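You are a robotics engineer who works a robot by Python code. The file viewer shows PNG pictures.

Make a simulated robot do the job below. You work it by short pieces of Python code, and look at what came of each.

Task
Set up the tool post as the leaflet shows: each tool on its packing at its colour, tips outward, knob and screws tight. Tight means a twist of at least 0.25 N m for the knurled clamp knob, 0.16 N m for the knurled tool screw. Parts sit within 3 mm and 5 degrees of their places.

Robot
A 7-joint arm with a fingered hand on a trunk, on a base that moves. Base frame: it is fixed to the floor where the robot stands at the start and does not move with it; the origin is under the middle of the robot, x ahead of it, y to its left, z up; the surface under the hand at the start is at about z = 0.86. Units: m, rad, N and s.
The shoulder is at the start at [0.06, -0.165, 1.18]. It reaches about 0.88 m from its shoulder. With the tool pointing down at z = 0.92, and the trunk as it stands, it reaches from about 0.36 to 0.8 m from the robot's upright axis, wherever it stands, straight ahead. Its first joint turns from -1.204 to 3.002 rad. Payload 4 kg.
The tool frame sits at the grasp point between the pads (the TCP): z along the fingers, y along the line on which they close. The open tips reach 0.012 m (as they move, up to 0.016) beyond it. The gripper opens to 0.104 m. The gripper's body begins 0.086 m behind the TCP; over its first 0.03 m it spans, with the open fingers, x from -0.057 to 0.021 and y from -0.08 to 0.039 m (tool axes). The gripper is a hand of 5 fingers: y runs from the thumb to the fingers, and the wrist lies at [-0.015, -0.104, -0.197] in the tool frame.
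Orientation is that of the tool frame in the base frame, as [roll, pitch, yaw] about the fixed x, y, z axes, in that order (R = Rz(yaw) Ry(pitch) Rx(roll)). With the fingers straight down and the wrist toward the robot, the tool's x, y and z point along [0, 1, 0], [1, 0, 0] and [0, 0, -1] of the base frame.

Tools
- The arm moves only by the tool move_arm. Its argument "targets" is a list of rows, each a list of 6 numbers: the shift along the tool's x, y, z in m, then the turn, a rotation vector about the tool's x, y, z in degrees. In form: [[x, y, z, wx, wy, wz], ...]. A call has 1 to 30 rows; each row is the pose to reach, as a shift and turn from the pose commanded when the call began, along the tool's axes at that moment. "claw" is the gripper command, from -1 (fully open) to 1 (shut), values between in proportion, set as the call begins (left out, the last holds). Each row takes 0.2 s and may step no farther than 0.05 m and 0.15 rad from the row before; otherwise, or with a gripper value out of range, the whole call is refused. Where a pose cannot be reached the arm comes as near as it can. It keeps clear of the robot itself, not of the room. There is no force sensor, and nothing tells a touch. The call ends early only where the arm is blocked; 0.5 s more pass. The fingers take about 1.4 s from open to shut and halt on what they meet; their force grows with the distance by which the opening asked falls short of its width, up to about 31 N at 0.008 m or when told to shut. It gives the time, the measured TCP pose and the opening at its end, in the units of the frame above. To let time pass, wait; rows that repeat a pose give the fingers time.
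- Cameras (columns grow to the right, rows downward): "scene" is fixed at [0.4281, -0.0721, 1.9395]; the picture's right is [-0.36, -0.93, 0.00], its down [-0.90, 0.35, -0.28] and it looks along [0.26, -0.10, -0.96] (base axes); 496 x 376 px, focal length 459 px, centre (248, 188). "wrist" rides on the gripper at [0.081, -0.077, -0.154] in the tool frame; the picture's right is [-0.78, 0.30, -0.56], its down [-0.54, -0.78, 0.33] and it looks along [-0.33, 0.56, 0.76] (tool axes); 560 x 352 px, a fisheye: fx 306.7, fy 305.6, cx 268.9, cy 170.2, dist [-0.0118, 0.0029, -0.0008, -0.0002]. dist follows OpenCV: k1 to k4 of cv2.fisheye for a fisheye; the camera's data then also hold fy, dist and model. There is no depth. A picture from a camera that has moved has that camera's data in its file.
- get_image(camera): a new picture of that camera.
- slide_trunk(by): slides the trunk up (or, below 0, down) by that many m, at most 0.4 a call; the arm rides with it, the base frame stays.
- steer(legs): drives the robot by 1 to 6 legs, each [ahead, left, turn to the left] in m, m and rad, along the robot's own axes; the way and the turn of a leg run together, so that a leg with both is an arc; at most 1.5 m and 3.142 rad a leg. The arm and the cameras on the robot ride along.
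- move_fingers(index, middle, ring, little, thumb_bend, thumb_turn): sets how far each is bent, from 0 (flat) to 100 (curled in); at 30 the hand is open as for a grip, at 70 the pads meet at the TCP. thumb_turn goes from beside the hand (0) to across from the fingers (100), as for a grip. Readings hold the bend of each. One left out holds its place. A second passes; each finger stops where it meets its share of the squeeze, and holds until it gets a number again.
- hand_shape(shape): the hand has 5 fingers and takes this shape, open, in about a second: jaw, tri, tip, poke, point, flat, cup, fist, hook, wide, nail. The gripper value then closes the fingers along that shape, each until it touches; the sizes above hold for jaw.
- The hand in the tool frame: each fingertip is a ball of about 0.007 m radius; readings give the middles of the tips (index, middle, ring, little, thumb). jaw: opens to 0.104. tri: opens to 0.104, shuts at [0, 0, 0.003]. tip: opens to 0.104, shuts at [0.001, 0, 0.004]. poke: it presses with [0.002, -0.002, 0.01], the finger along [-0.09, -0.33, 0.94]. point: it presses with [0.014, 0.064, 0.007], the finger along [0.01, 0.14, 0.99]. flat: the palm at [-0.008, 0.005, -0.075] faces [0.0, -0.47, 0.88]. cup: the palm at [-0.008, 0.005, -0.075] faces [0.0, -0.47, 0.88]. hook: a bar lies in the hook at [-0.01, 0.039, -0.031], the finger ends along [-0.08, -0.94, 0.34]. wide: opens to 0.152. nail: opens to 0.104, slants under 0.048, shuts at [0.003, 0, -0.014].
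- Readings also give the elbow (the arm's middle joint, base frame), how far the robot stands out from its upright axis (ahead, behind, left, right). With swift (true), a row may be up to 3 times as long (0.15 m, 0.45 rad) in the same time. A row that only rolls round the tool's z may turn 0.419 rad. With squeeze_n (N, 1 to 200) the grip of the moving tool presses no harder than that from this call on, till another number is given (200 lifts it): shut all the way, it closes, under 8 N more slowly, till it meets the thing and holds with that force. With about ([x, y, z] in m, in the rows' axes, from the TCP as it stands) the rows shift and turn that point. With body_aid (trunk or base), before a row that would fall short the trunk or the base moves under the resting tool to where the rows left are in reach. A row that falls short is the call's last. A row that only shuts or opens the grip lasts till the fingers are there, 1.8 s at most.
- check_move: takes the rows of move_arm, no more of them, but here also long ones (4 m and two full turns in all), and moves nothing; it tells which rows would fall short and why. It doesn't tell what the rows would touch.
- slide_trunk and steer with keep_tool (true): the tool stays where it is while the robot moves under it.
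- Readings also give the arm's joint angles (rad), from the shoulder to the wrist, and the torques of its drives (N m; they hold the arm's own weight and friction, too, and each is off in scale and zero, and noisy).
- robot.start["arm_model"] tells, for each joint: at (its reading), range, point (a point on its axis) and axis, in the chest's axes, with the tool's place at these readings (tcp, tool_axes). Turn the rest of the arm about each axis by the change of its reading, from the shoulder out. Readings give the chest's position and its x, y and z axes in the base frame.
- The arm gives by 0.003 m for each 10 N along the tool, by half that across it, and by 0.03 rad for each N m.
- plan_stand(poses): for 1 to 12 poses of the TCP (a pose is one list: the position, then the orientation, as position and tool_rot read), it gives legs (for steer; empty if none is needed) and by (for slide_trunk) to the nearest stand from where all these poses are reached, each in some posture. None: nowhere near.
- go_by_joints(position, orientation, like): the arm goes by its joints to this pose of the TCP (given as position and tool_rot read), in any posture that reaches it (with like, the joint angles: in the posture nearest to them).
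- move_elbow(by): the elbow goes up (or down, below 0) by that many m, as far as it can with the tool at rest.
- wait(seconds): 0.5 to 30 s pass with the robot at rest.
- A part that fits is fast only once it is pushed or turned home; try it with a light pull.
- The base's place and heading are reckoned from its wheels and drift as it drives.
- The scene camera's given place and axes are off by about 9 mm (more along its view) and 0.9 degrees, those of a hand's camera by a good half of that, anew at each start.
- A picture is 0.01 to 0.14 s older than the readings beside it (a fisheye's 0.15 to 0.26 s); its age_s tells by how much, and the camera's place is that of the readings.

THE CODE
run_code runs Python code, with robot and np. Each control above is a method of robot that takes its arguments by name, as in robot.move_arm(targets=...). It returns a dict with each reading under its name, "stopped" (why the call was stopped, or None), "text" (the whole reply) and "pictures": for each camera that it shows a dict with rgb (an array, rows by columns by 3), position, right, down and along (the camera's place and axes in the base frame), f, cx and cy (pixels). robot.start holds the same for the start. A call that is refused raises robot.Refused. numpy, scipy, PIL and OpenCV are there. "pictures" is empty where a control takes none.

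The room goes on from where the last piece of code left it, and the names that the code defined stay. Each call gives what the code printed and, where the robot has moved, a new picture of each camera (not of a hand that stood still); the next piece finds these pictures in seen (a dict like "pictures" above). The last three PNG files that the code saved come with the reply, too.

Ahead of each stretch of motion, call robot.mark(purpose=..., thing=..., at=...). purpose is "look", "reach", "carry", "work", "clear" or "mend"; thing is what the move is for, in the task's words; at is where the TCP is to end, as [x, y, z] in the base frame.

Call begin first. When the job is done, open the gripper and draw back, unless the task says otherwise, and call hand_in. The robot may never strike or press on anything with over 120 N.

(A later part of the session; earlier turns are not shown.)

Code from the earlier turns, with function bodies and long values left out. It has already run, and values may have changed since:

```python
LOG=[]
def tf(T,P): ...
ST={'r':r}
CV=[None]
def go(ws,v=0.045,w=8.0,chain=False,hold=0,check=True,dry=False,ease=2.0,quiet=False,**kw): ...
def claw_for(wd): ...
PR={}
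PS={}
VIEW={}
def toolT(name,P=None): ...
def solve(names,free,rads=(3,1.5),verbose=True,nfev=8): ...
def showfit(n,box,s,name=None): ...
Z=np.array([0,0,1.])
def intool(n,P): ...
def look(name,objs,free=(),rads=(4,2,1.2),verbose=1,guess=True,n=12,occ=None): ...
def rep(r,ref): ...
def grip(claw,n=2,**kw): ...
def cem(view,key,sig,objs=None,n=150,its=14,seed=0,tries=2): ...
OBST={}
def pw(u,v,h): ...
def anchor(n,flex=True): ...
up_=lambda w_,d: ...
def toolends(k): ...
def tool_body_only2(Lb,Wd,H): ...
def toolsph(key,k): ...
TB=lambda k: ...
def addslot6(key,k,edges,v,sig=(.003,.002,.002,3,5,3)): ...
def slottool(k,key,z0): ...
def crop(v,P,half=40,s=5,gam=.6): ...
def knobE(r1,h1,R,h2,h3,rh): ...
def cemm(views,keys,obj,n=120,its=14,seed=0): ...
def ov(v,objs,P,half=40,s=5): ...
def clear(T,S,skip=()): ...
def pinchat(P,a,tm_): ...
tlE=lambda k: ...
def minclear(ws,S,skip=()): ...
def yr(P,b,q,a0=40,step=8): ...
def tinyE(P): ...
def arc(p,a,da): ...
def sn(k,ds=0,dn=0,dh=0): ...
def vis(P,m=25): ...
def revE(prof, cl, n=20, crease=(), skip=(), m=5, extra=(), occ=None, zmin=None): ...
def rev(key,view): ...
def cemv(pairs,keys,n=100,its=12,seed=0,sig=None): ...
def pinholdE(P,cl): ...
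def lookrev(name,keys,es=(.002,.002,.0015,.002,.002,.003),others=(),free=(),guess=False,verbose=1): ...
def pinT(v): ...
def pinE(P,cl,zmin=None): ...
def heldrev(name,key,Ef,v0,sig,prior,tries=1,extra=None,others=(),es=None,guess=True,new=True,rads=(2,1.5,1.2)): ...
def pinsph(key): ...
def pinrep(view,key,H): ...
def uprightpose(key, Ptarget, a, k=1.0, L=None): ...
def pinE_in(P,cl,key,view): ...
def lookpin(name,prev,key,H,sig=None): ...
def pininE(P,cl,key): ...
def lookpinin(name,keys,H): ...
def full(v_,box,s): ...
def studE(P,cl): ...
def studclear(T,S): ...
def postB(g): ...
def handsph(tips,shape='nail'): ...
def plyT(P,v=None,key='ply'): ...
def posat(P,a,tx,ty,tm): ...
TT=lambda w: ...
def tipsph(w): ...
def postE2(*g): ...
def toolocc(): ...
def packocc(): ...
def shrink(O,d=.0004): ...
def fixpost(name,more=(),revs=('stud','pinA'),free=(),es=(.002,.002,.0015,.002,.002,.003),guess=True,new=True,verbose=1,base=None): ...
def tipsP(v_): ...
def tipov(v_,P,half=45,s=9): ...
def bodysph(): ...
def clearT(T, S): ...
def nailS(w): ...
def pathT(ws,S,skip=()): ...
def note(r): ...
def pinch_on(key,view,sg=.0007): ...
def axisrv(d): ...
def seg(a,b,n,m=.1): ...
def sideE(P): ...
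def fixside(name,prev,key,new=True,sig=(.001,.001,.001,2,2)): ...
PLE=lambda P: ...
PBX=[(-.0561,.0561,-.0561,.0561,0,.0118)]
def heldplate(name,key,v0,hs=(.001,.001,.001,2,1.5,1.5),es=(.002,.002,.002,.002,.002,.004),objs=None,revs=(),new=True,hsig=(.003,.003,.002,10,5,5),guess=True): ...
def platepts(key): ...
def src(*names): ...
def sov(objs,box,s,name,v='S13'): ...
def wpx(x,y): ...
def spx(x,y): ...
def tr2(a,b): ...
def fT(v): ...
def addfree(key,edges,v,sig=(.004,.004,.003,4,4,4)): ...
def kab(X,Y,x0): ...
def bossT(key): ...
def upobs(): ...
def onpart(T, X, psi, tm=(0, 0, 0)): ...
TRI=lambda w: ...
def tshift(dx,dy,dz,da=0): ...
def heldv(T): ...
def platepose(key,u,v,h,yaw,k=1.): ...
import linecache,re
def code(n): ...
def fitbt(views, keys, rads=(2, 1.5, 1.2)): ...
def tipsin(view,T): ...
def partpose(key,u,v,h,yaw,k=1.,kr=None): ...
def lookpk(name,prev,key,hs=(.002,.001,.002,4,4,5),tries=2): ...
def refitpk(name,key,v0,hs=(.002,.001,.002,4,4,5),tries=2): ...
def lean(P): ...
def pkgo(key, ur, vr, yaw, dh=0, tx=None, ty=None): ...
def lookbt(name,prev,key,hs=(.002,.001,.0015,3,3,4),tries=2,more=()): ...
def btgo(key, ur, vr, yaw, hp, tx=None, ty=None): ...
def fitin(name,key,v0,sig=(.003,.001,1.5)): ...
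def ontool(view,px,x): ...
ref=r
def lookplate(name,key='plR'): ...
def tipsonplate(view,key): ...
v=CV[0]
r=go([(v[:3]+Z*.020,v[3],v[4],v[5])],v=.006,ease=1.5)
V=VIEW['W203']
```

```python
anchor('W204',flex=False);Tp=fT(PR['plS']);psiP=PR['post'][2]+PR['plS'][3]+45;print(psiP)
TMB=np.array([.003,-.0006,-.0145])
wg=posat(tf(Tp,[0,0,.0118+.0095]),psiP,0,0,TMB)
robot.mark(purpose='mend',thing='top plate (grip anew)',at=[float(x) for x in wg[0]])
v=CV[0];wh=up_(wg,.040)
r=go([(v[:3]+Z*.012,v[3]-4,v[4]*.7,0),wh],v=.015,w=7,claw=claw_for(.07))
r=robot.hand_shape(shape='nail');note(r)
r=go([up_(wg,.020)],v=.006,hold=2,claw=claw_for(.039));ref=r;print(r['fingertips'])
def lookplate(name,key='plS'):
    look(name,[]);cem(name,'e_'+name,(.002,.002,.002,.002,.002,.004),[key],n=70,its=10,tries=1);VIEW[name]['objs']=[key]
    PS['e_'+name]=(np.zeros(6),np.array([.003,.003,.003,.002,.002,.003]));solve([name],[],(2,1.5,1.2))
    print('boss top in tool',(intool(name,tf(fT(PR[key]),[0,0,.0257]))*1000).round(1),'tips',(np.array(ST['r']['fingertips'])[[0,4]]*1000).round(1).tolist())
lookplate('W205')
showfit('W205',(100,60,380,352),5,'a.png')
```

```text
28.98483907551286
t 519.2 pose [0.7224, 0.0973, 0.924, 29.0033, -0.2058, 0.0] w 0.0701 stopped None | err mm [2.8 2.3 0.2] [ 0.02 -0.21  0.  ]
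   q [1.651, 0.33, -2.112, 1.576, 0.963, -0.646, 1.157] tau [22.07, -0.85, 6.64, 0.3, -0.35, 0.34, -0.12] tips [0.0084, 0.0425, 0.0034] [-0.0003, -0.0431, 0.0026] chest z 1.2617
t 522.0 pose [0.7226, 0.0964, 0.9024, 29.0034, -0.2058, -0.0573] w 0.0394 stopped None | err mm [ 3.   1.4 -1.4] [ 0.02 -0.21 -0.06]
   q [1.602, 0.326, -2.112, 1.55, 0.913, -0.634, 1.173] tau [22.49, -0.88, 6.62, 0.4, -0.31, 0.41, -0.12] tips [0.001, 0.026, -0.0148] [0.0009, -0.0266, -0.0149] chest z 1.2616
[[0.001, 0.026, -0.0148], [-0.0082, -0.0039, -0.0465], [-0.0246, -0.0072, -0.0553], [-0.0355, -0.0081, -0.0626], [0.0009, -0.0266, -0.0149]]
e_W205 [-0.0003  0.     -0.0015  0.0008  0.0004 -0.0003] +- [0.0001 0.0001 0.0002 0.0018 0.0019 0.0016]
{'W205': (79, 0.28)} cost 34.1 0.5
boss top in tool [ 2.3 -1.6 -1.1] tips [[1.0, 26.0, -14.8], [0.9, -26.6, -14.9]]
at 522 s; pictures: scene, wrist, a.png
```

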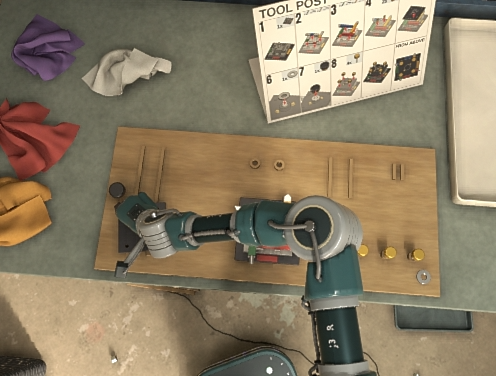

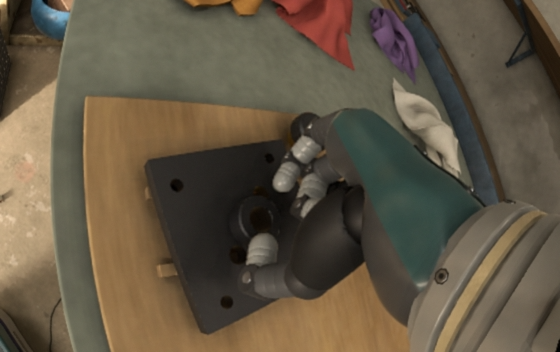

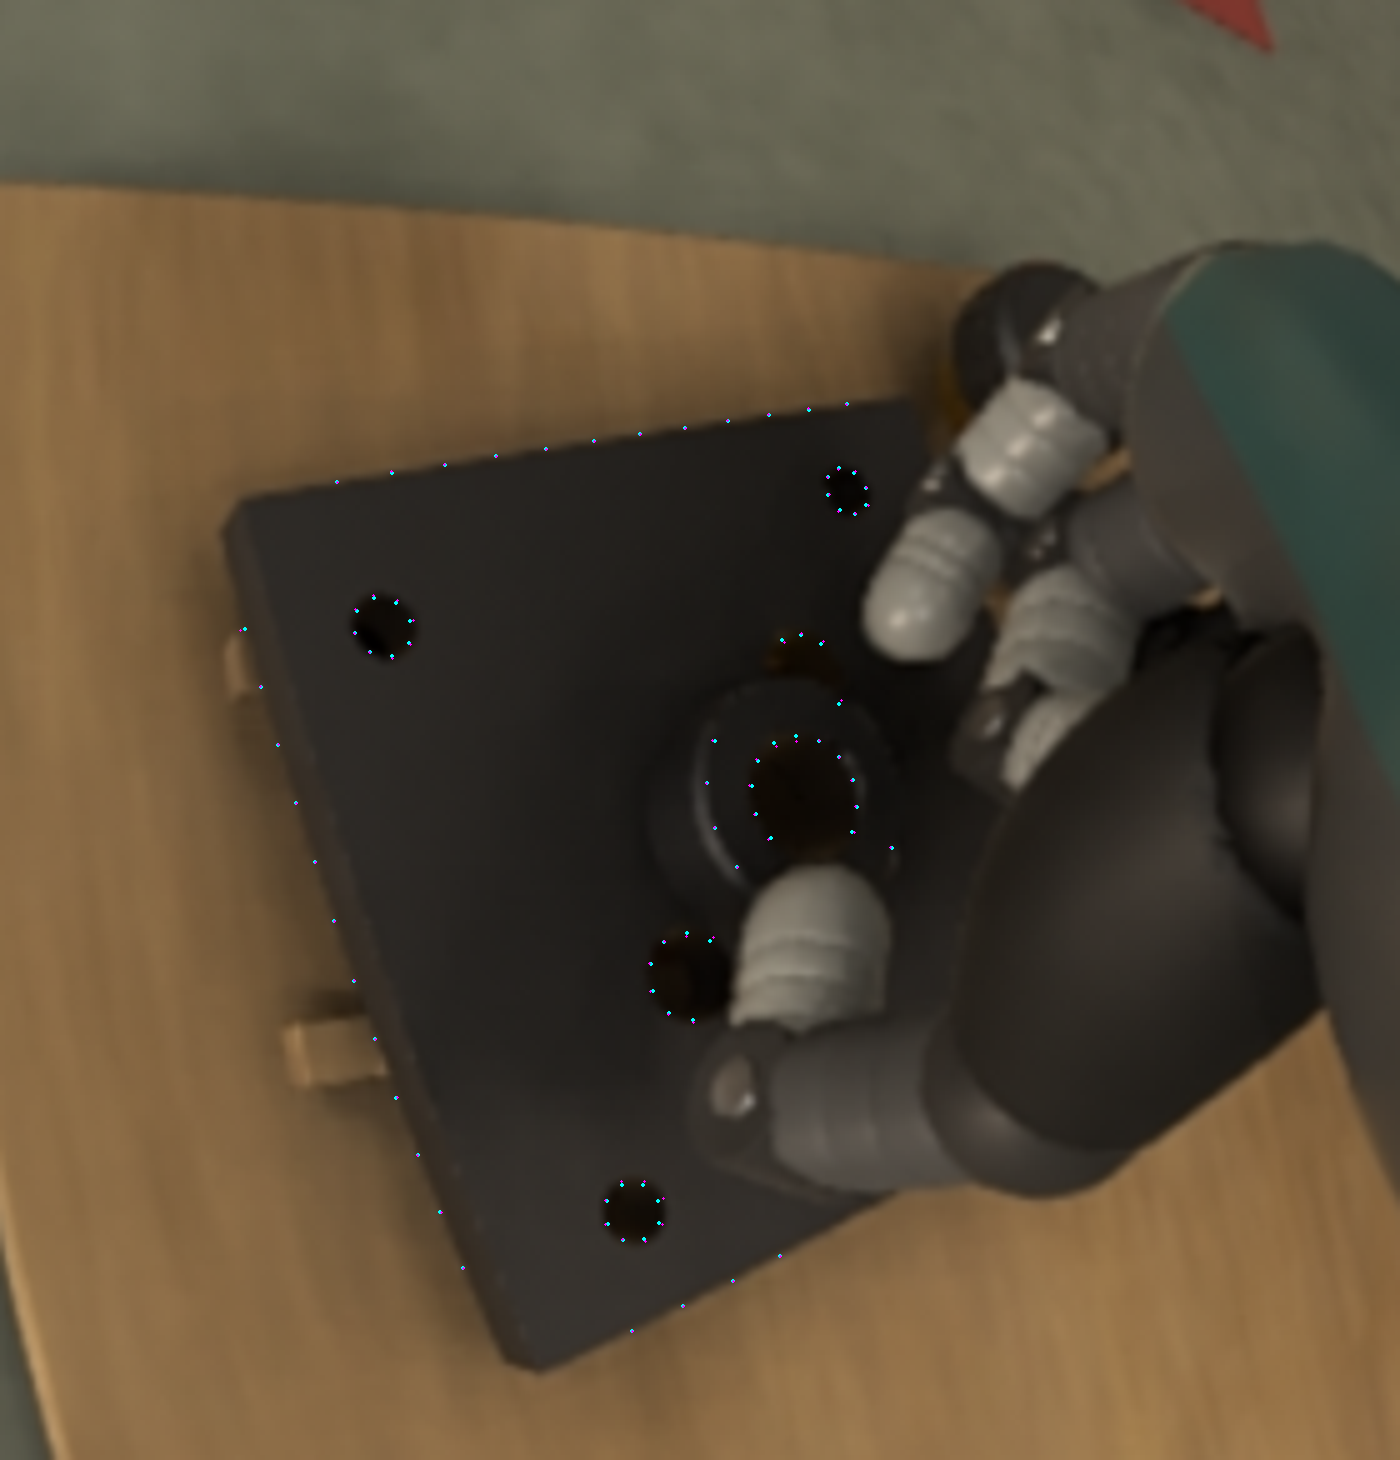

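```python
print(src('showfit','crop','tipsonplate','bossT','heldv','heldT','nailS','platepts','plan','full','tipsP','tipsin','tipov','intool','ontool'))
print(ST['r']['text'][:1500]); print(CV[0], wg)
showfit('W205')
```

```text
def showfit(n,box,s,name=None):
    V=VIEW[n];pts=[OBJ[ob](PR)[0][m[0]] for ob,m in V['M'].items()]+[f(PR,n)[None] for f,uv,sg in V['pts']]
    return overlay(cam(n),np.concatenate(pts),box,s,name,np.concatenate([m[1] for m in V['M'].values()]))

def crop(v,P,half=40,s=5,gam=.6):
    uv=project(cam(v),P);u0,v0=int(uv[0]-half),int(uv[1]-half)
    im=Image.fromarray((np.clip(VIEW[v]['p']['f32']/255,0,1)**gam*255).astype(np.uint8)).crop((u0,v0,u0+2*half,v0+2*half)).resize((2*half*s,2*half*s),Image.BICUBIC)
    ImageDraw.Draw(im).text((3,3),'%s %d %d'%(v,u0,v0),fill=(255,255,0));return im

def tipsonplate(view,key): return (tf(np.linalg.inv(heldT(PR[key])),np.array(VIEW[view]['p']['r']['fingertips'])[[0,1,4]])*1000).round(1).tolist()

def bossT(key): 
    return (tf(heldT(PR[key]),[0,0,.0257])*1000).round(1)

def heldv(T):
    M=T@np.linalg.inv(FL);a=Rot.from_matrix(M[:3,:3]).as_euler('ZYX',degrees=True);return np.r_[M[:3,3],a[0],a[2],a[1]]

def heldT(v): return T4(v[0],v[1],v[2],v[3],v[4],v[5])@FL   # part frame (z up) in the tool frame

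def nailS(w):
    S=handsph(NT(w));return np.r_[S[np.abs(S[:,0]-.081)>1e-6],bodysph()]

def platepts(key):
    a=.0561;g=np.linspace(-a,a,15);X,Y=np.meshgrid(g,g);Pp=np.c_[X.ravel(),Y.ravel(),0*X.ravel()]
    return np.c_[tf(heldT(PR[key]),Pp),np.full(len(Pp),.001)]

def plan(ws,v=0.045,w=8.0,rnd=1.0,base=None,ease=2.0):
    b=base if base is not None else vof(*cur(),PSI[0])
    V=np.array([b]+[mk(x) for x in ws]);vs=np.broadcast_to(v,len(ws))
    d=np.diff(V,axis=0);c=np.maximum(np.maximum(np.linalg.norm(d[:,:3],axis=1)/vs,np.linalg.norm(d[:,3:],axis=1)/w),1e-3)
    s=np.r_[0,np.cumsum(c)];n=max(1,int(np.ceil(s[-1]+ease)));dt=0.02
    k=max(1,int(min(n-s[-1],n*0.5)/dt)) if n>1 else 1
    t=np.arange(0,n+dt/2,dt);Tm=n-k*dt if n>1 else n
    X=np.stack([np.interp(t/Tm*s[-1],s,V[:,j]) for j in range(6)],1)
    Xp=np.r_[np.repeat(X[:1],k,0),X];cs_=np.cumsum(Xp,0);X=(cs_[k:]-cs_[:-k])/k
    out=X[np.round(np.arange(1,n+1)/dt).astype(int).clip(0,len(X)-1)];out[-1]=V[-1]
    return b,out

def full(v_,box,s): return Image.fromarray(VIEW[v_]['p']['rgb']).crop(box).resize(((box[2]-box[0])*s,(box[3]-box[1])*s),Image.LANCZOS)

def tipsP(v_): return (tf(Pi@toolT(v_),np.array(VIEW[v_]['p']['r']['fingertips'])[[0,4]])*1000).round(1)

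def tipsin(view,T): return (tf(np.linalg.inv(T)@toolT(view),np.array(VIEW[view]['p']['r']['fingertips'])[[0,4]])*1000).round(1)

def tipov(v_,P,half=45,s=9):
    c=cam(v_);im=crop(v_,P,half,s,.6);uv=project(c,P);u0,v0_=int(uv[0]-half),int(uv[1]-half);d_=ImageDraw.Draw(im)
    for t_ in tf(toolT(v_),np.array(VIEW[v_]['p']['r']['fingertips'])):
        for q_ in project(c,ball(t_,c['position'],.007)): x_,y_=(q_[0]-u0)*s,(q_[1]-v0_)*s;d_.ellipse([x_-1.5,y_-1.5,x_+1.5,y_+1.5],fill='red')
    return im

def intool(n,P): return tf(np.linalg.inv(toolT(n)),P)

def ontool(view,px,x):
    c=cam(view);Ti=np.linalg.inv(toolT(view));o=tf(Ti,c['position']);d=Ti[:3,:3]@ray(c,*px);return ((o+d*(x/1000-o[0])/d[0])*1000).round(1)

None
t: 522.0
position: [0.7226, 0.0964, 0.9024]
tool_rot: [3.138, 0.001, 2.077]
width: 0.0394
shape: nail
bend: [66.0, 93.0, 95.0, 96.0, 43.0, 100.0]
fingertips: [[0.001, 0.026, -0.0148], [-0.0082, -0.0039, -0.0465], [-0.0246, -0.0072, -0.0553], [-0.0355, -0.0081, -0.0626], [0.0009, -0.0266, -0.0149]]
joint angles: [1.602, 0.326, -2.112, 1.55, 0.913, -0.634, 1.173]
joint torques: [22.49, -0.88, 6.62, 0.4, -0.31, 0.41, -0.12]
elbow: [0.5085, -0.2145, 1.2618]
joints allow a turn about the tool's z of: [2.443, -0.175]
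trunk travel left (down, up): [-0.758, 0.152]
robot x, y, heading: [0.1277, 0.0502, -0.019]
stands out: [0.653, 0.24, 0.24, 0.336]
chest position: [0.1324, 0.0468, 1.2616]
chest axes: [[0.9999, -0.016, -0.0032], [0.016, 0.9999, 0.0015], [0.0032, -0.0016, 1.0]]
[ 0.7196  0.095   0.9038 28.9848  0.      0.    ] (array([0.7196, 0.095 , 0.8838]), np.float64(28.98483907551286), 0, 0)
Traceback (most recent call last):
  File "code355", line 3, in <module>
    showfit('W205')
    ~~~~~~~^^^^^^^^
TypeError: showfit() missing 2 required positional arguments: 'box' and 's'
at 522 s; pictures: none, as the robot has not moved
```

```python
im=showfit('W205',(80,20,520,352),3,'a.png')
print(Tp.round(4)); print(intool('W205',tf(fT(PR['plS']),[[.017,.017,.0118],[-.017,-.017,.0118],[0,0,.0118]]))*1000)
print(PR['PG'])
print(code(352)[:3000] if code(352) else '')
```

```text
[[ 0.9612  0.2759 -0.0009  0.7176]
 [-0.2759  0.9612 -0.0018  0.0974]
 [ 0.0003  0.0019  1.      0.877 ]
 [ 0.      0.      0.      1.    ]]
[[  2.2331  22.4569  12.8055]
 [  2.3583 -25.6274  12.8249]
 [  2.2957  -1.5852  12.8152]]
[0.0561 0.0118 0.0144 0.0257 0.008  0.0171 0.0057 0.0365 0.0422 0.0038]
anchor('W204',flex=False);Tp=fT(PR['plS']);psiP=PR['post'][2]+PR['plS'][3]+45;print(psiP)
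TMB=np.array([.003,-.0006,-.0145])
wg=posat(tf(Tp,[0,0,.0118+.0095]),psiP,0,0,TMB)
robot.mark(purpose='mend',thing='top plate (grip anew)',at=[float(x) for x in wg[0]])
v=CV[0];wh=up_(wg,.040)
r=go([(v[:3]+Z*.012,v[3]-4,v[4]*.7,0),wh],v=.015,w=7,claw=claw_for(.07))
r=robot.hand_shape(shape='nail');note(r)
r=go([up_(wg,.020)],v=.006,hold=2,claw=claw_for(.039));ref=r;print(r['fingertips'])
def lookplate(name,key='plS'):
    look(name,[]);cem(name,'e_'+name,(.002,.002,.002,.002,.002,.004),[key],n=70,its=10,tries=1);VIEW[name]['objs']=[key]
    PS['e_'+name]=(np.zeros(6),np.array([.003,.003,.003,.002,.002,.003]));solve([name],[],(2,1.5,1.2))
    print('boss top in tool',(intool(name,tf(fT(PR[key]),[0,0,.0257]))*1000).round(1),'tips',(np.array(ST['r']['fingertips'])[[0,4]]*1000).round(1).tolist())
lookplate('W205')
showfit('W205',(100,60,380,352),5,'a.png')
at 522 s; pictures: a.png
```

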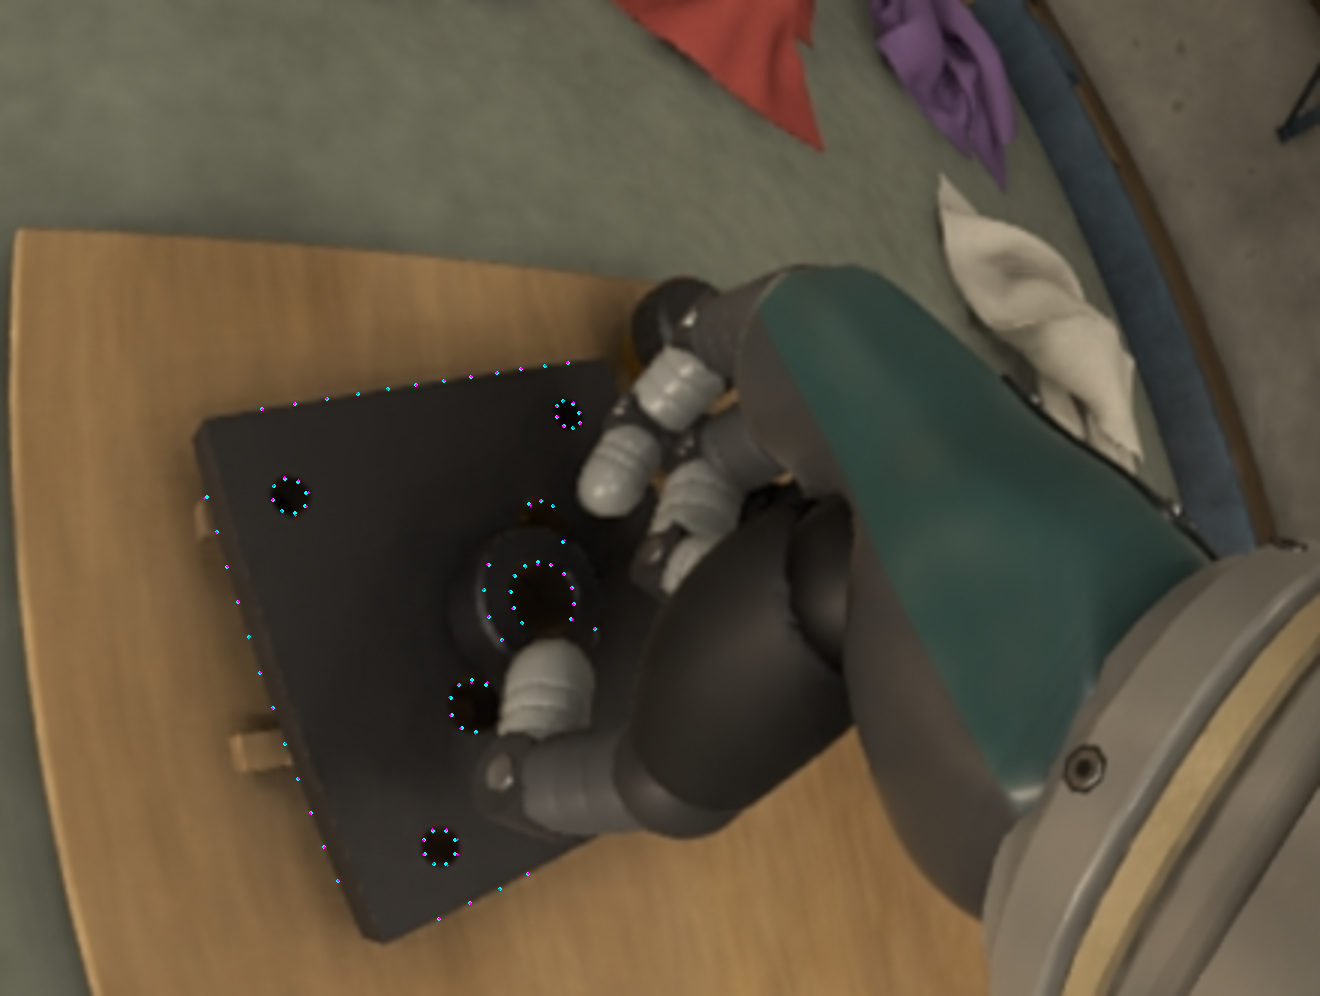

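```python
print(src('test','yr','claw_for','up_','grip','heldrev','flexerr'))
anchor('W205',flex=False);print(CV[0])
for d in (-45,45):
    ps=psiP+d
    w0=posat(tf(Tp,[0,0,.0213]),ps,0,0,TMB)
    ws=[w0,posat(pw(-10,180,17+21.3),ps+80.75,0,0,TMB),posat(pw(-5,150,103+21.3),ps+80.75,0,0,TMB),posat(pw(0,0,103+21.3),ps+80.75,0,0,TMB),posat(pw(0,0,49.8+21.3),ps+80.75,0,0,TMB)]
    print(d,ps);go(ws,dry=True,chain=True)
```

```text
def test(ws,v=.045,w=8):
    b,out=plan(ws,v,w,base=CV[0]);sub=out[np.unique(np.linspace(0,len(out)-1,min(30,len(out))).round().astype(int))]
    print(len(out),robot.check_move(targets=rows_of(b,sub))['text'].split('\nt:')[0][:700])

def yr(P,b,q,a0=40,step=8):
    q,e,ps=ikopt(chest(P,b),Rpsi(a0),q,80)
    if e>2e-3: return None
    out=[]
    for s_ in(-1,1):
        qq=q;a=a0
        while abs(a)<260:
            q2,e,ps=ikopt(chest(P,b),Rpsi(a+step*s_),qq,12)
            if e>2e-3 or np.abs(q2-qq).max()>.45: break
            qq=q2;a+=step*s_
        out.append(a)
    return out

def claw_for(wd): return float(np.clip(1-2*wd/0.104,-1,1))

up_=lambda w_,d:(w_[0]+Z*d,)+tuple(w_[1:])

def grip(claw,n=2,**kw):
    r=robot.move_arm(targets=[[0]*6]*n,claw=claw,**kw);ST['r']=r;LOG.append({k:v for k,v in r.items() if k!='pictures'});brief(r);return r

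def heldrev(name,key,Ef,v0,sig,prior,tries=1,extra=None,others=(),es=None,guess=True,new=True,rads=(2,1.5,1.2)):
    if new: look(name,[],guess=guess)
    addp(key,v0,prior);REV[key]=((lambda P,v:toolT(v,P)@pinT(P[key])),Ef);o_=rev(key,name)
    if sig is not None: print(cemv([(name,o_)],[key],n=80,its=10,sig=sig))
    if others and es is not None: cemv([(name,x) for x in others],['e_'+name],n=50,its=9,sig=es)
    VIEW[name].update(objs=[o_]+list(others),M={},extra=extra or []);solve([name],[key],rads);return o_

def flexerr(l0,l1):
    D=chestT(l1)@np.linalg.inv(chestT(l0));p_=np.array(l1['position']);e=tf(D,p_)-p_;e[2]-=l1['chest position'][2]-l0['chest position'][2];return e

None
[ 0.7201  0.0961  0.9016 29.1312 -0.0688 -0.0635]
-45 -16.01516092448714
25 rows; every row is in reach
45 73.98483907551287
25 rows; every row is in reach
at 522 s; pictures: scene, wrist
```

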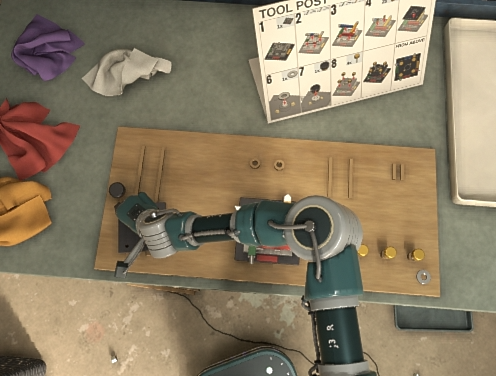

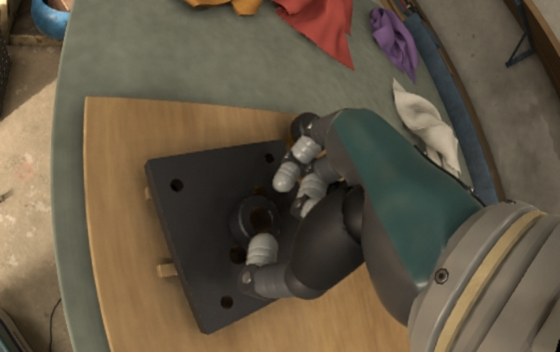

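```python
psiP2=psiP-45
TMB=np.array([.002,-.0004,-.0145])
Tp=fT(PR['plS'])
wg=posat(tf(Tp,[0,0,.0213]),psiP2,0,0,TMB)
robot.mark(purpose='mend',thing='top plate (grip anew)',at=[float(x) for x in wg[0]])
r=go([up_(wg,.008)],v=.004,w=7,hold=2,chain=False);ref=r
lookplate('W206');print(tipsin('W206',Tp))
showfit('W206',(80,40,420,352),4,'a.png')
```

```text
t 524.3 pose [0.7174, 0.0963, 0.892, -15.6874, -0.034, 0.0573] w 0.0396 stopped None | err mm [-0.1  1.   0.2] [ 0.33 -0.03  0.06]
   q [1.501, 0.178, -1.997, 1.501, 0.834, -1.244, 1.873] tau [22.95, -1.79, 6.35, 0.63, -0.51, -0.22, -0.15] tips [0.001, 0.026, -0.0148] [0.0009, -0.0266, -0.0149] chest z 1.2612
e_W206 [-0.0001 -0.0009 -0.0012  0.001   0.0002  0.0001] +- [0.0001 0.0001 0.0002 0.0018 0.0019 0.0017]
{'W206': (66, 0.25)} cost 29.8 0.5
boss top in tool [  1.5   1.5 -11.2] tips [[1.0, 26.0, -14.8], [0.9, -26.6, -14.9]]
[[ 24.5  -0.2  29.3]
 [-28.1  -0.8  29.3]]
at 524 s; pictures: scene, wrist, a.png
```

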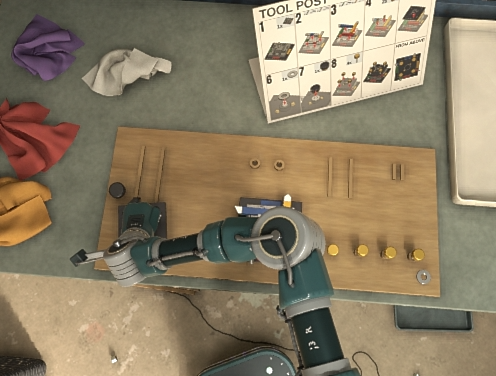

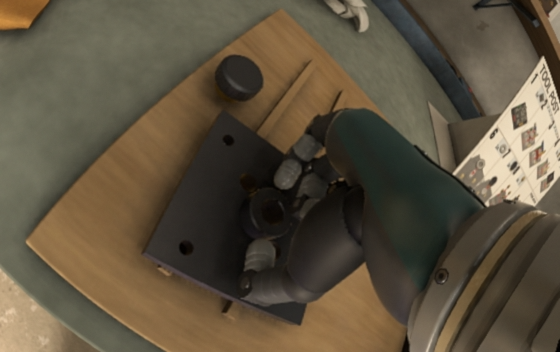

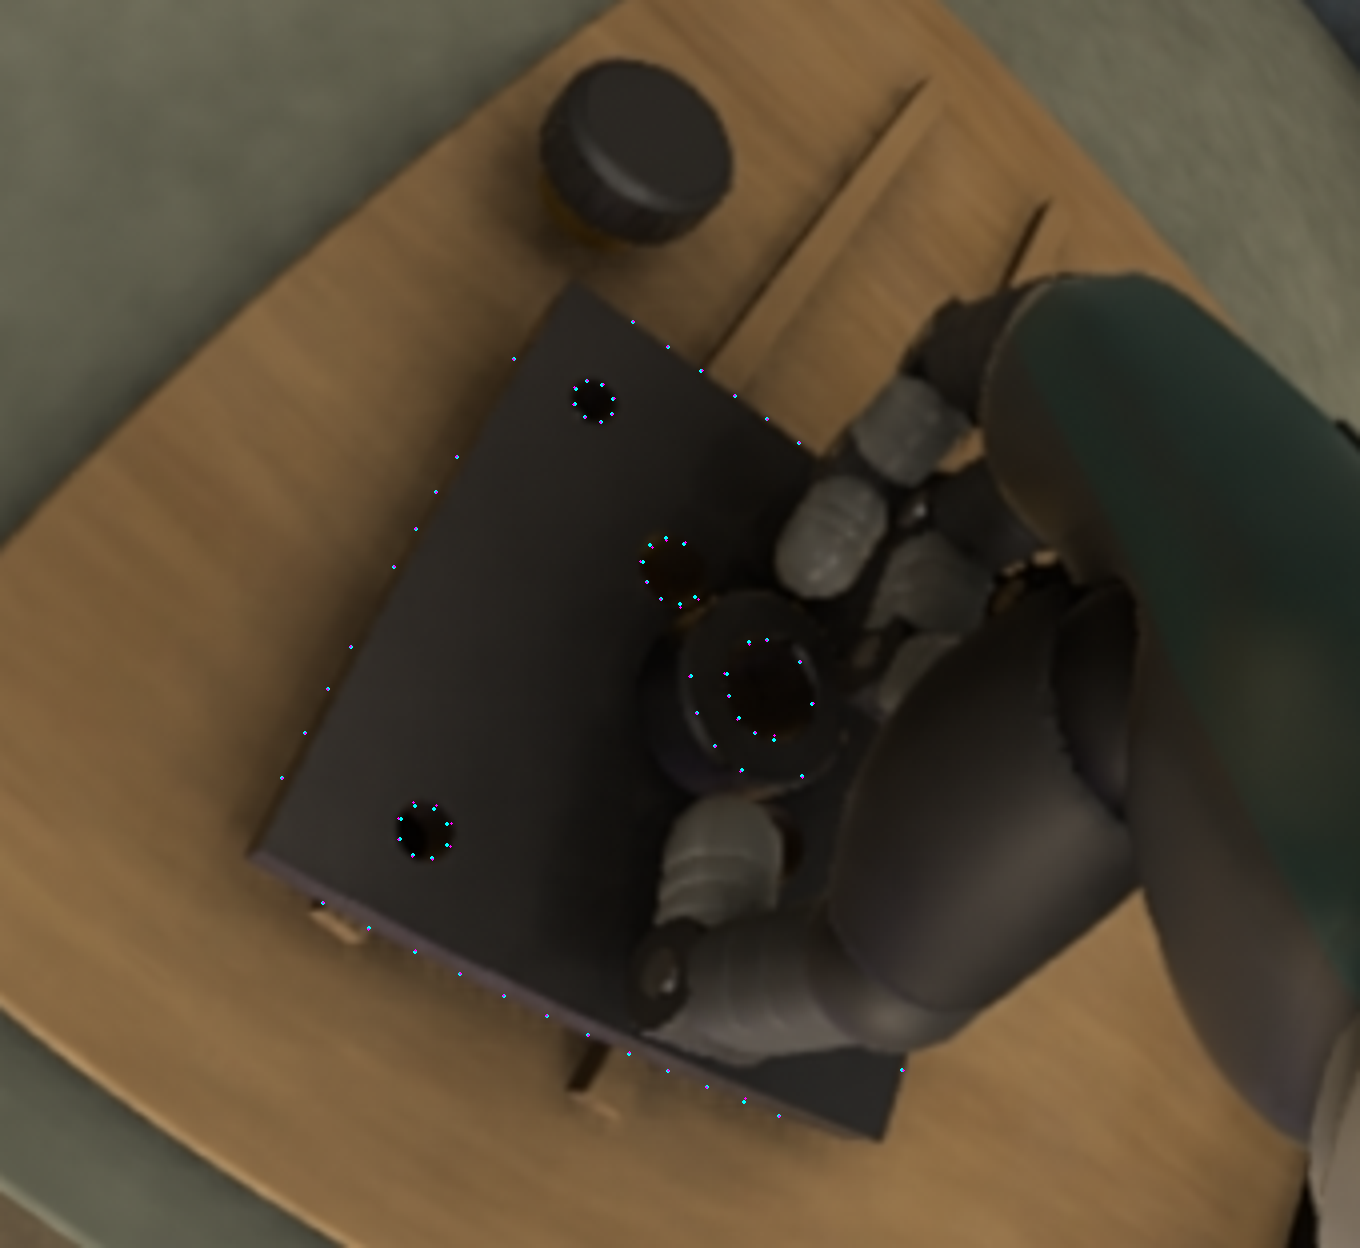

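```python
seenw=set()
for l in LOG:
    if l.get('shape')=='nail' and 'fingertips' in l:
        k=round(l['width']*1000/2)
        if k not in seenw:
            seenw.add(k);print(l['t'],l['width'],l['fingertips'][0],l['fingertips'][4],l['fingertips'][1])
print([k for k in PR if not k.startswith('e_')])
for k in PR:
    if k.startswith('hp') or k.startswith('pinH') or k.startswith('h'): print(k,np.round(PR[k],4))
tipov('W206',tf(toolT('W206'),[0,0,-.014]),60,9).save('a.png')
```

```text
2, -0.015] [-0.0086, -0.0029, -0.058]
27.6 0.0086 [0.0049, 0.0114, -0.0134] [0.0029, -0.0138, -0.0138] [-0.0091, -0.0016, -0.0592]
34.0 0.0299 [0.0019, 0.0211, -0.0145] [0.0014, -0.0236, -0.0151] [-0.0089, -0.0049, -0.0478]
41.4 0.0122 [0.0029, 0.0119, -0.0143] [0.003, -0.0153, -0.0151] [-0.0099, -0.0048, -0.0473]
45.0 0.0061 [0.0038, 0.0107, -0.0131] [0.0026, -0.0134, -0.0128] [-0.0088, -0.0025, -0.0592]
48.0 0.0 [0.0044, 0.005, -0.0124] [0.002, -0.0071, -0.0151] [-0.0089, -0.0041, -0.0464]
50.4 0.0253 [0.0027, 0.0191, -0.013] [0.0025, -0.0208, -0.0157] [-0.0089, -0.0041, -0.0464]
74.5 0.0445 [0.001, 0.0287, -0.0146] [0.0004, -0.0299, -0.0152] [-0.0096, -0.004, -0.0469]
77.1 0.0674 [-0.0002, 0.0416, 0.001] [0.0006, -0.0419, 0.0005] [-0.0096, -0.004, -0.0469]
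103.2 0.0154 [0.0034, 0.0131, -0.0143] [0.0016, -0.0159, -0.0146] [-0.0076, -0.0036, -0.0482]
104.1 0.0137 [0.0032, 0.013, -0.0145] [0.0029, -0.0148, -0.016] [-0.0078, -0.0044, -0.0534]
151.0 0.0386 [0.0015, 0.0247, -0.0143] [0.0019, -0.0252, -0.0146] [-0.0089, -0.0028, -0.0469]
152.2 0.0199 [0.0038, 0.0073, -0.0127] [0.0004, -0.028, -0.0151] [-0.008, -0.0031, -0.0474]
198.1 0.0227 [0.0033, 0.0143, -0.0139] [0.0031, -0.0202, -0.0158] [-0.0084, -0.0027, -0.0581]
233.6 0.0249 [0.0027, 0.0205, -0.0128] [0.0029, -0.0199, -0.0149] [-0.0078, -0.0039, -0.0471]
320.5 0.005 [0.0034, 0.0099, -0.0142] [0.0024, -0.0133, -0.0148] [-0.0081, -0.0022, -0.0582]
369.3 0.0975 [0.0001, 0.0555, 0.0034] [-0.0001, -0.0562, 0.0029] [-0.0087, -0.0043, -0.0487]
427.2 0.0995 [0.0002, 0.0584, 0.0023] [0.0006, -0.0583, 0.002] [-0.009, -0.0039, -0.0451]
520.1 0.0959 [-0.0005, 0.0589, 0.0025] [-0.0004, -0.0598, 0.001] [-0.0084, -0.003, -0.0464]
522.0 0.0394 [0.001, 0.026, -0.0148] [0.0009, -0.0266, -0.0149] [-0.0082, -0.0039, -0.0465]
['X', 'SCN', 'dr0', 'drA', 'zb', 'G', 'post', 'pk', 'rp', 'rph', 'yp', 'yph', 'gp', 'gph', 'bp', 'bph', 'rp2', 'h8', 'h9', 'h10', 'h11', 'h12', 'LG', 'gp_in', 'h16', 'h17', 'rp3', 'plate', 'PG', 'h21', 'h22', 'h23', 'rp4', 'h26', 'railA', 'railB', 'RG', 'rp5', 'rp6', 'rp7', 'h37', 'h38', 'h39', 'h40', 'h41', 'rp_in', 'yp2', 'LR', 'h48', 'h49', 'h50', 'h51', 'h52', 'h53', 'yp_in', 'bp2', 'h58', 'bp3', 'plate2', 'bp4', 'bp5', 'bp6', 'h64', 'h65', 'h66', 'h67', 'bp_in', 'TG', 'gth', 'bth', 'yth', 'rth', 'yt', 'gt', 'rt', 'bt', 'gt2', 'gt3', 'gt4', 'h78', 'h79', 'h80', 'h81', 'gt_in', 'g6', 'rt2', 'h86', 'h87', 'h88', 'h89', 'rt_in', 'KG', 'knob', 'yt2', 'yt3', 'yt4', 'h95', 'yt5', 'yt6', 'h99', 'h100', 'h101', 'h102', 'yt_in', 'drB', 'bt2', 'TR', 'bt3', 'bt4', 'bt5', 'h112',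 'h113', 'h114', 'h115', 'bt_in', 'pin1', 'pin2', 'PNG', 'hp124', 'hp125', 'hp126', 'hp127', 'hp128', 'hp129', 'pinA', 'pinB', 'SG', 'hp137', 'hp138', 'hp139', 'hp140', 'ply', 'hp151', 'hp152', 'hp153', 'hp154', 'hp155', 'hp160', 'hp161', 'plF', 'btF', 'bpF', 'hp159', 'hp158', 'hp165', 'hp166', 'hp167', 'hp168', 'plR', 'h171', 'h172', 'bt6', 'h175', 'h176', 'h177', 'h178', 'h179', 'h180', 'h182', 'h183', 'h184', 'h185', 'h186', 'h187', 'h188', 'bt7', 'h191', 'h192', 'h193', 'h194', 'hp202', 'hp203', 'plS']
h8 [  0.0381  -0.0021   0.0056  -2.8482   1.7024 -17.5218]
h9 [  0.0374   0.001    0.0068   2.6742  -0.4799 -20.0239]
h10 [  0.0371  -0.0002   0.0098   0.32     1.4555 -21.267 ]
h11 [  0.0368  -0.0011   0.0104  -1.7592   2.4875 -20.8685]
h12 [ 0.0404 -0.0012 -0.004  -0.6353  3.1474 -1.8713]
h16 [  0.0393  -0.0032   0.0062  -2.9307  -1.3864 -17.1316]
h17 [  0.0368  -0.0005   0.0122  -1.0523  -6.4163 -20.4683]
h21 [  0.008   -0.0013  -0.0023   0.3503  -3.9638 -23.9776]
h22 [  0.0081  -0.0019  -0.0008  -2.7874  -4.879  -23.6584]
h23 [  0.0084  -0.0016  -0.0076  -3.4263  -5.005  -18.6521]
h26 [ 0.0114  0.0101 -0.0196 17.7638 -6.8804 -5.994 ]
h37 [ 0.0015 -0.     -0.0051 -1.1848 -7.988  -8.3808]
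h38 [  0.0016  -0.0014  -0.006    0.      -2.     -13.    ]
h39 [  0.0007  -0.0005  -0.0033   1.121   -3.0129 -18.3299]
h40 [  0.0011  -0.0007  -0.0039   0.4635  -2.4876 -22.3462]
h41 [ 0.0012 -0.0001 -0.0041  0.2068 -1.5041 -8.1971]
h48 [  0.0042   0.0004  -0.0011   2.315   -5.5317 -21.5394]
h49 [  0.0031  -0.0007  -0.0005  -1.2429  -0.86   -32.2642]
h50 [  0.0024  -0.0002   0.0002   3.326   -3.6706 -38.5975]
h51 [  0.0022  -0.0003   0.       2.6671  -3.7637 -38.2652]
h52 [  0.0022  -0.0003  -0.0001   2.3799  -3.6735 -38.1744]
h53 [ 0.0053 -0.0001 -0.0014  2.6878 -1.2109 -9.0034]
h58 [ 0.0074 -0.0012  0.0101  4.6175  9.5238 -6.3151]
h64 [ 0.017  -0.0001 -0.0041  1.1937  2.1361 -4.6586]
h65 [ 0.018  -0.0016 -0.0041 -4.0543  3.2352 -4.2036]
h66 [ 0.0195 -0.0022 -0.0041 -4.2014  3.5477 -3.2241]
h67 [ 0.0192 -0.0024 -0.0046 -4.4629  3.3621 -2.0053]
h78 [ 0.0203 -0.0008 -0.0057  3.2891 -0.0947 -5.9915]
h79 [ 0.0206 -0.0014 -0.0054  2.0988  1.9943 -5.3515]
h80 [ 0.0204 -0.0015 -0.0051  2.0554  2.4238 -4.8557]
h81 [ 0.0203 -0.0019 -0.0051  1.0956  1.155  -4.7139]
h86 [ 0.021  -0.0005 -0.0012 -4.2914  1.5846 -6.0983]
h87 [ 0.0206  0.0012  0.0002  2.4002  2.6456 -8.6805]
h88 [  0.02     0.0013   0.0013   2.7586   3.2201 -10.5288]
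h89 [ 0.0202  0.0016 -0.0003  2.6943  3.5865 -5.5359]
h95 [  0.0169   0.0051   0.0097   0.204   -1.3252 -23.6074]
h99 [ 0.0101  0.0039 -0.0008  5.7776 -0.7368 -6.6861]
h100 [ 0.0101  0.0036 -0.0006  3.8656 -1.1251 -6.1224]
h101 [ 0.01    0.0039 -0.0004  3.7353 -1.5669 -6.0597]
h102 [ 0.0101  0.0039 -0.0008  5.2829 -1.3428 -4.2743]
h112 [ 0.0196  0.0019 -0.0044  6.525  -0.7604 -6.628 ]
h113 [ 0.0202  0.0011 -0.0023  0.1372  2.6246 -5.1228]
h114 [ 0.0206  0.0004 -0.0034 -0.1178  2.9966 -4.5186]
h115 [ 0.0204 -0.0008 -0.0072  0.3214  1.811   1.2245]
hp124 [ 0.004  -0.0007 -0.0205  1.2717  0.087 ]
hp125 [ 0.0047 -0.0005 -0.0203  3.1569 -0.1541]
hp126 [ 0.0049 -0.0003 -0.0203  3.223  -0.4084]
hp127 [ 0.005  -0.0002 -0.0203  2.6135  0.3974]
hp128 [ 0.0047 -0.0003 -0.0207  2.4986  0.3696]
hp129 [ 0.0044 -0.0005 -0.0207  2.9459 -0.219 ]
hp137 [ 0.0052 -0.0005 -0.02    2.      0.    ]
hp138 [ 0.0062 -0.0001 -0.0198  4.8663 -3.0403]
hp139 [ 0.007  -0.0003 -0.0193  5.6269  0.2668]
hp140 [ 0.007  -0.0003 -0.0193  5.6269  0.2668]
hp151 [-0.0049 -0.0015 -0.0127 -3.1536 82.9894]
hp152 [-0.004  -0.0016 -0.0127 -1.3126 82.2863]
hp153 [-0.0037 -0.0018 -0.0128 -1.3906 81.68  ]
hp154 [-0.0038 -0.0019 -0.0129 -1.4523 81.0657]
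hp155 [-0.0033 -0.002  -0.0129 -1.3231 81.0279]
hp160 [   0.0003    0.0002    0.0264 -132.684     0.9977    1.8187]
hp161 [  -0.        0.0003    0.0261 -128.3784    3.5328    1.0616]
hp159 [   0.0008   -0.0001    0.0252 -134.7307    0.6868    0.6509]
hp158 [  -0.0005   -0.0007    0.025  -134.399     1.3571    1.3051]
hp165 [ -0.0001  -0.0003   0.0248 159.6693   0.0065   0.8098]
hp166 [ -0.002   -0.0004   0.0262 160.2434  -2.7934   2.8754]
hp167 [ -0.0018   0.0005   0.0282 164.8444  -1.7864   1.7296]
hp168 [ -0.0002  -0.0003   0.027  164.1327  -1.4162   2.2071]
h171 [ 0.0148  0.0009 -0.0044  4.0858  0.2174 -5.7572]
h172 [ 0.0153  0.0007 -0.0045  1.6324  0.6983 -1.5056]
h175 [ 0.0395 -0.0004 -0.0074 -1.0575  5.9271  1.7333]
h176 [ 0.0144 -0.0018 -0.0089 -1.503   3.5885 -2.3587]
h177 [ 0.0138 -0.0025 -0.009  -3.7242  3.5968 -2.6814]
h178 [ 0.0155 -0.0019 -0.0089 -1.0702  2.5825 -2.6953]
h179 [-0.0014 -0.0024 -0.0104  3.4527  2.3791 -7.203 ]
h180 [ 0.0003 -0.0013 -0.0081  2.0596  0.9661  9.8489]
h182 [ 0.0397 -0.0026 -0.0068 -4.4037  4.3244  0.4588]
h183 [ 0.0397 -0.0011 -0.0073 -2.4271  0.0234  1.7765]
h184 [ 0.0389 -0.0012 -0.0069 -2.7859  0.0699  1.4309]
h185 [ 0.0397 -0.0017 -0.0072 -3.3702 -0.1804  1.6582]
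h186 [ 0.039  -0.0012 -0.0064 -3.1118  0.9444  1.1618]
h187 [ 0.0384 -0.0015 -0.0054 -3.5306  1.6334 -1.2358]
h188 [ 0.0382 -0.0013 -0.0063 -3.5379  1.7544 -0.0894]
h191 [ 0.0259  0.0005 -0.0022  0.3841  1.5932 -2.    ]
h192 [ 0.0255  0.0001 -0.0028  2.0819  2.4608 -3.8337]
h193 [ 0.0256 -0.001  -0.0048  2.7418  2.1325 -3.4082]
h194 [ 0.0264 -0.0027 -0.0082  0.3428  4.0275  2.3206]
hp202 [  -0.0021   -0.018     0.0201 -179.7685    9.851     0.8337]
hp203 [  -0.0028   -0.0174    0.0191 -180.867     8.2907    2.7316]
at 524 s; pictures: a.png
```

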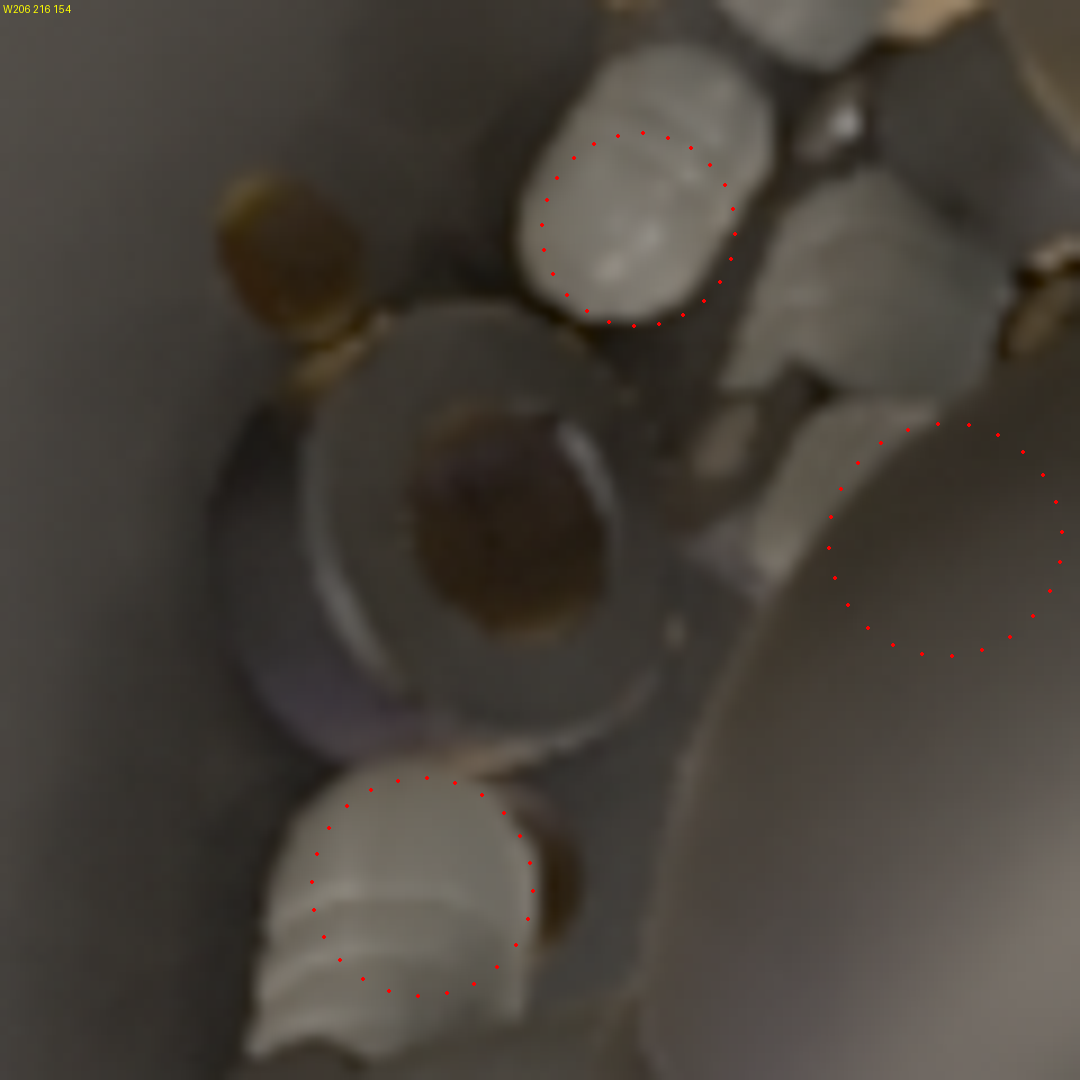

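```python
r=go([tshift(-1.4,2.0,8.0)],v=.003,hold=2,chain=True);rep(r,ref)
lookplate('W207');print(tipsin('W207',Tp))
tipov('W207',tf(toolT('W207'),[0,0,-.014]),60,9).save('a.png')
```

```text
t 525.8 pose [0.7178, 0.094, 0.8856, -15.5729, -0.1485, 0.0573] w 0.0399 stopped None | err mm [-1.2  0.6  1.8] [ 0.44 -0.15  0.06]
   q [1.485, 0.178, -2.002, 1.487, 0.819, -1.232, 1.874] tau [20.68, -1.07, 5.65, 1.73, -0.23, -0.25, -0.16] tips [0.0022, 0.0272, -0.0145] [0.0009, -0.0266, -0.0149] chest z 1.2612
z 0.8856 cmd 0.8838 F [1.4 0.4 1.8] tips [0.0022, 0.0272, -0.0145] [0.0009, -0.0266, -0.0149] w 0.0399
e_W207 [-0.0005 -0.0004 -0.0008  0.0012  0.     -0.0014] +- [0.0001 0.0001 0.0002 0.0018 0.0019 0.0017]
{'W207': (58, 0.23)} cost 28.1 0.7
boss top in tool [  2.7  -0.4 -18.8] tips [[2.2, 27.2, -14.5], [0.9, -26.6, -14.9]]
[[ 27.6  -0.2  21.5]
 [-26.2  -2.1  21.7]]
at 526 s; pictures: scene, wrist, a.png
```

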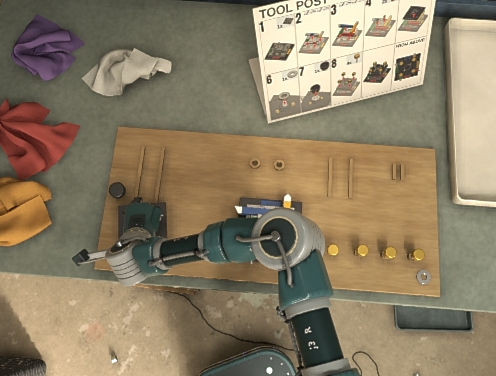

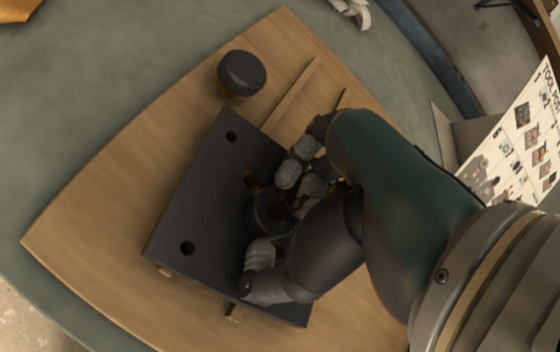

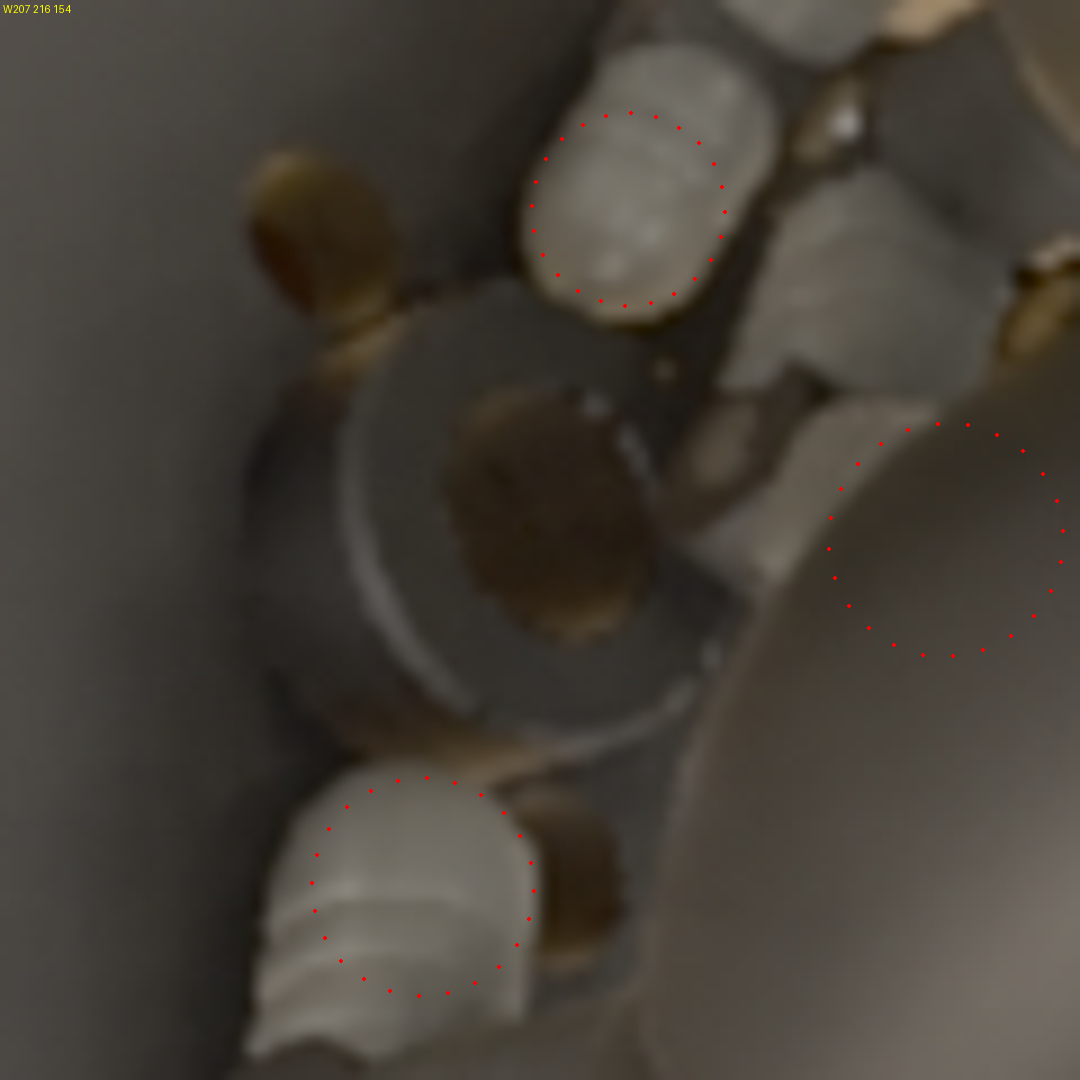

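```python
r=grip(1,n=5,squeeze_n=21);rep(r,ref);print(r['bend'])
lookplate('W208');print(tipsin('W208',Tp))
tipov('W208',tf(toolT('W208'),[0,0,-.014]),60,9).save('a.png')
```

```text
t 527.9 pose [0.7178, 0.0931, 0.8847, -15.5728, -0.034, 0.0573] w 0.0268 stopped None | err mm [-1.2 -0.3  0.9] [ 0.44 -0.03  0.06]
   q [1.484, 0.178, -2.002, 1.484, 0.82, -1.23, 1.871] tau [22.6, -1.44, 6.54, 0.03, -0.73, 0.02, -0.09] tips [0.0023, 0.02, -0.0134] [0.0028, -0.0217, -0.015] chest z 1.2618
z 0.8847 cmd 0.8838 F [-2.4 -1.   1.8] tips [0.0023, 0.02, -0.0134] [0.0028, -0.0217, -0.015] w 0.0268
[71.0, 100.0, 100.0, 100.0, 50.0, 100.0]
e_W208 [-0.0005 -0.0004 -0.0008  0.0008  0.     -0.0019] +- [0.0001 0.0001 0.0002 0.0018 0.0019 0.0017]
{'W208': (57, 0.18)} cost 25.1 0.7
boss top in tool [  2.9   0.2 -19.3] tips [[2.3, 20.0, -13.4], [2.8, -21.7, -15.0]]
[[ 19.8  -0.4  19.8]
 [-21.9  -0.4  21.3]]
at 528 s; pictures: scene, wrist, a.png
```

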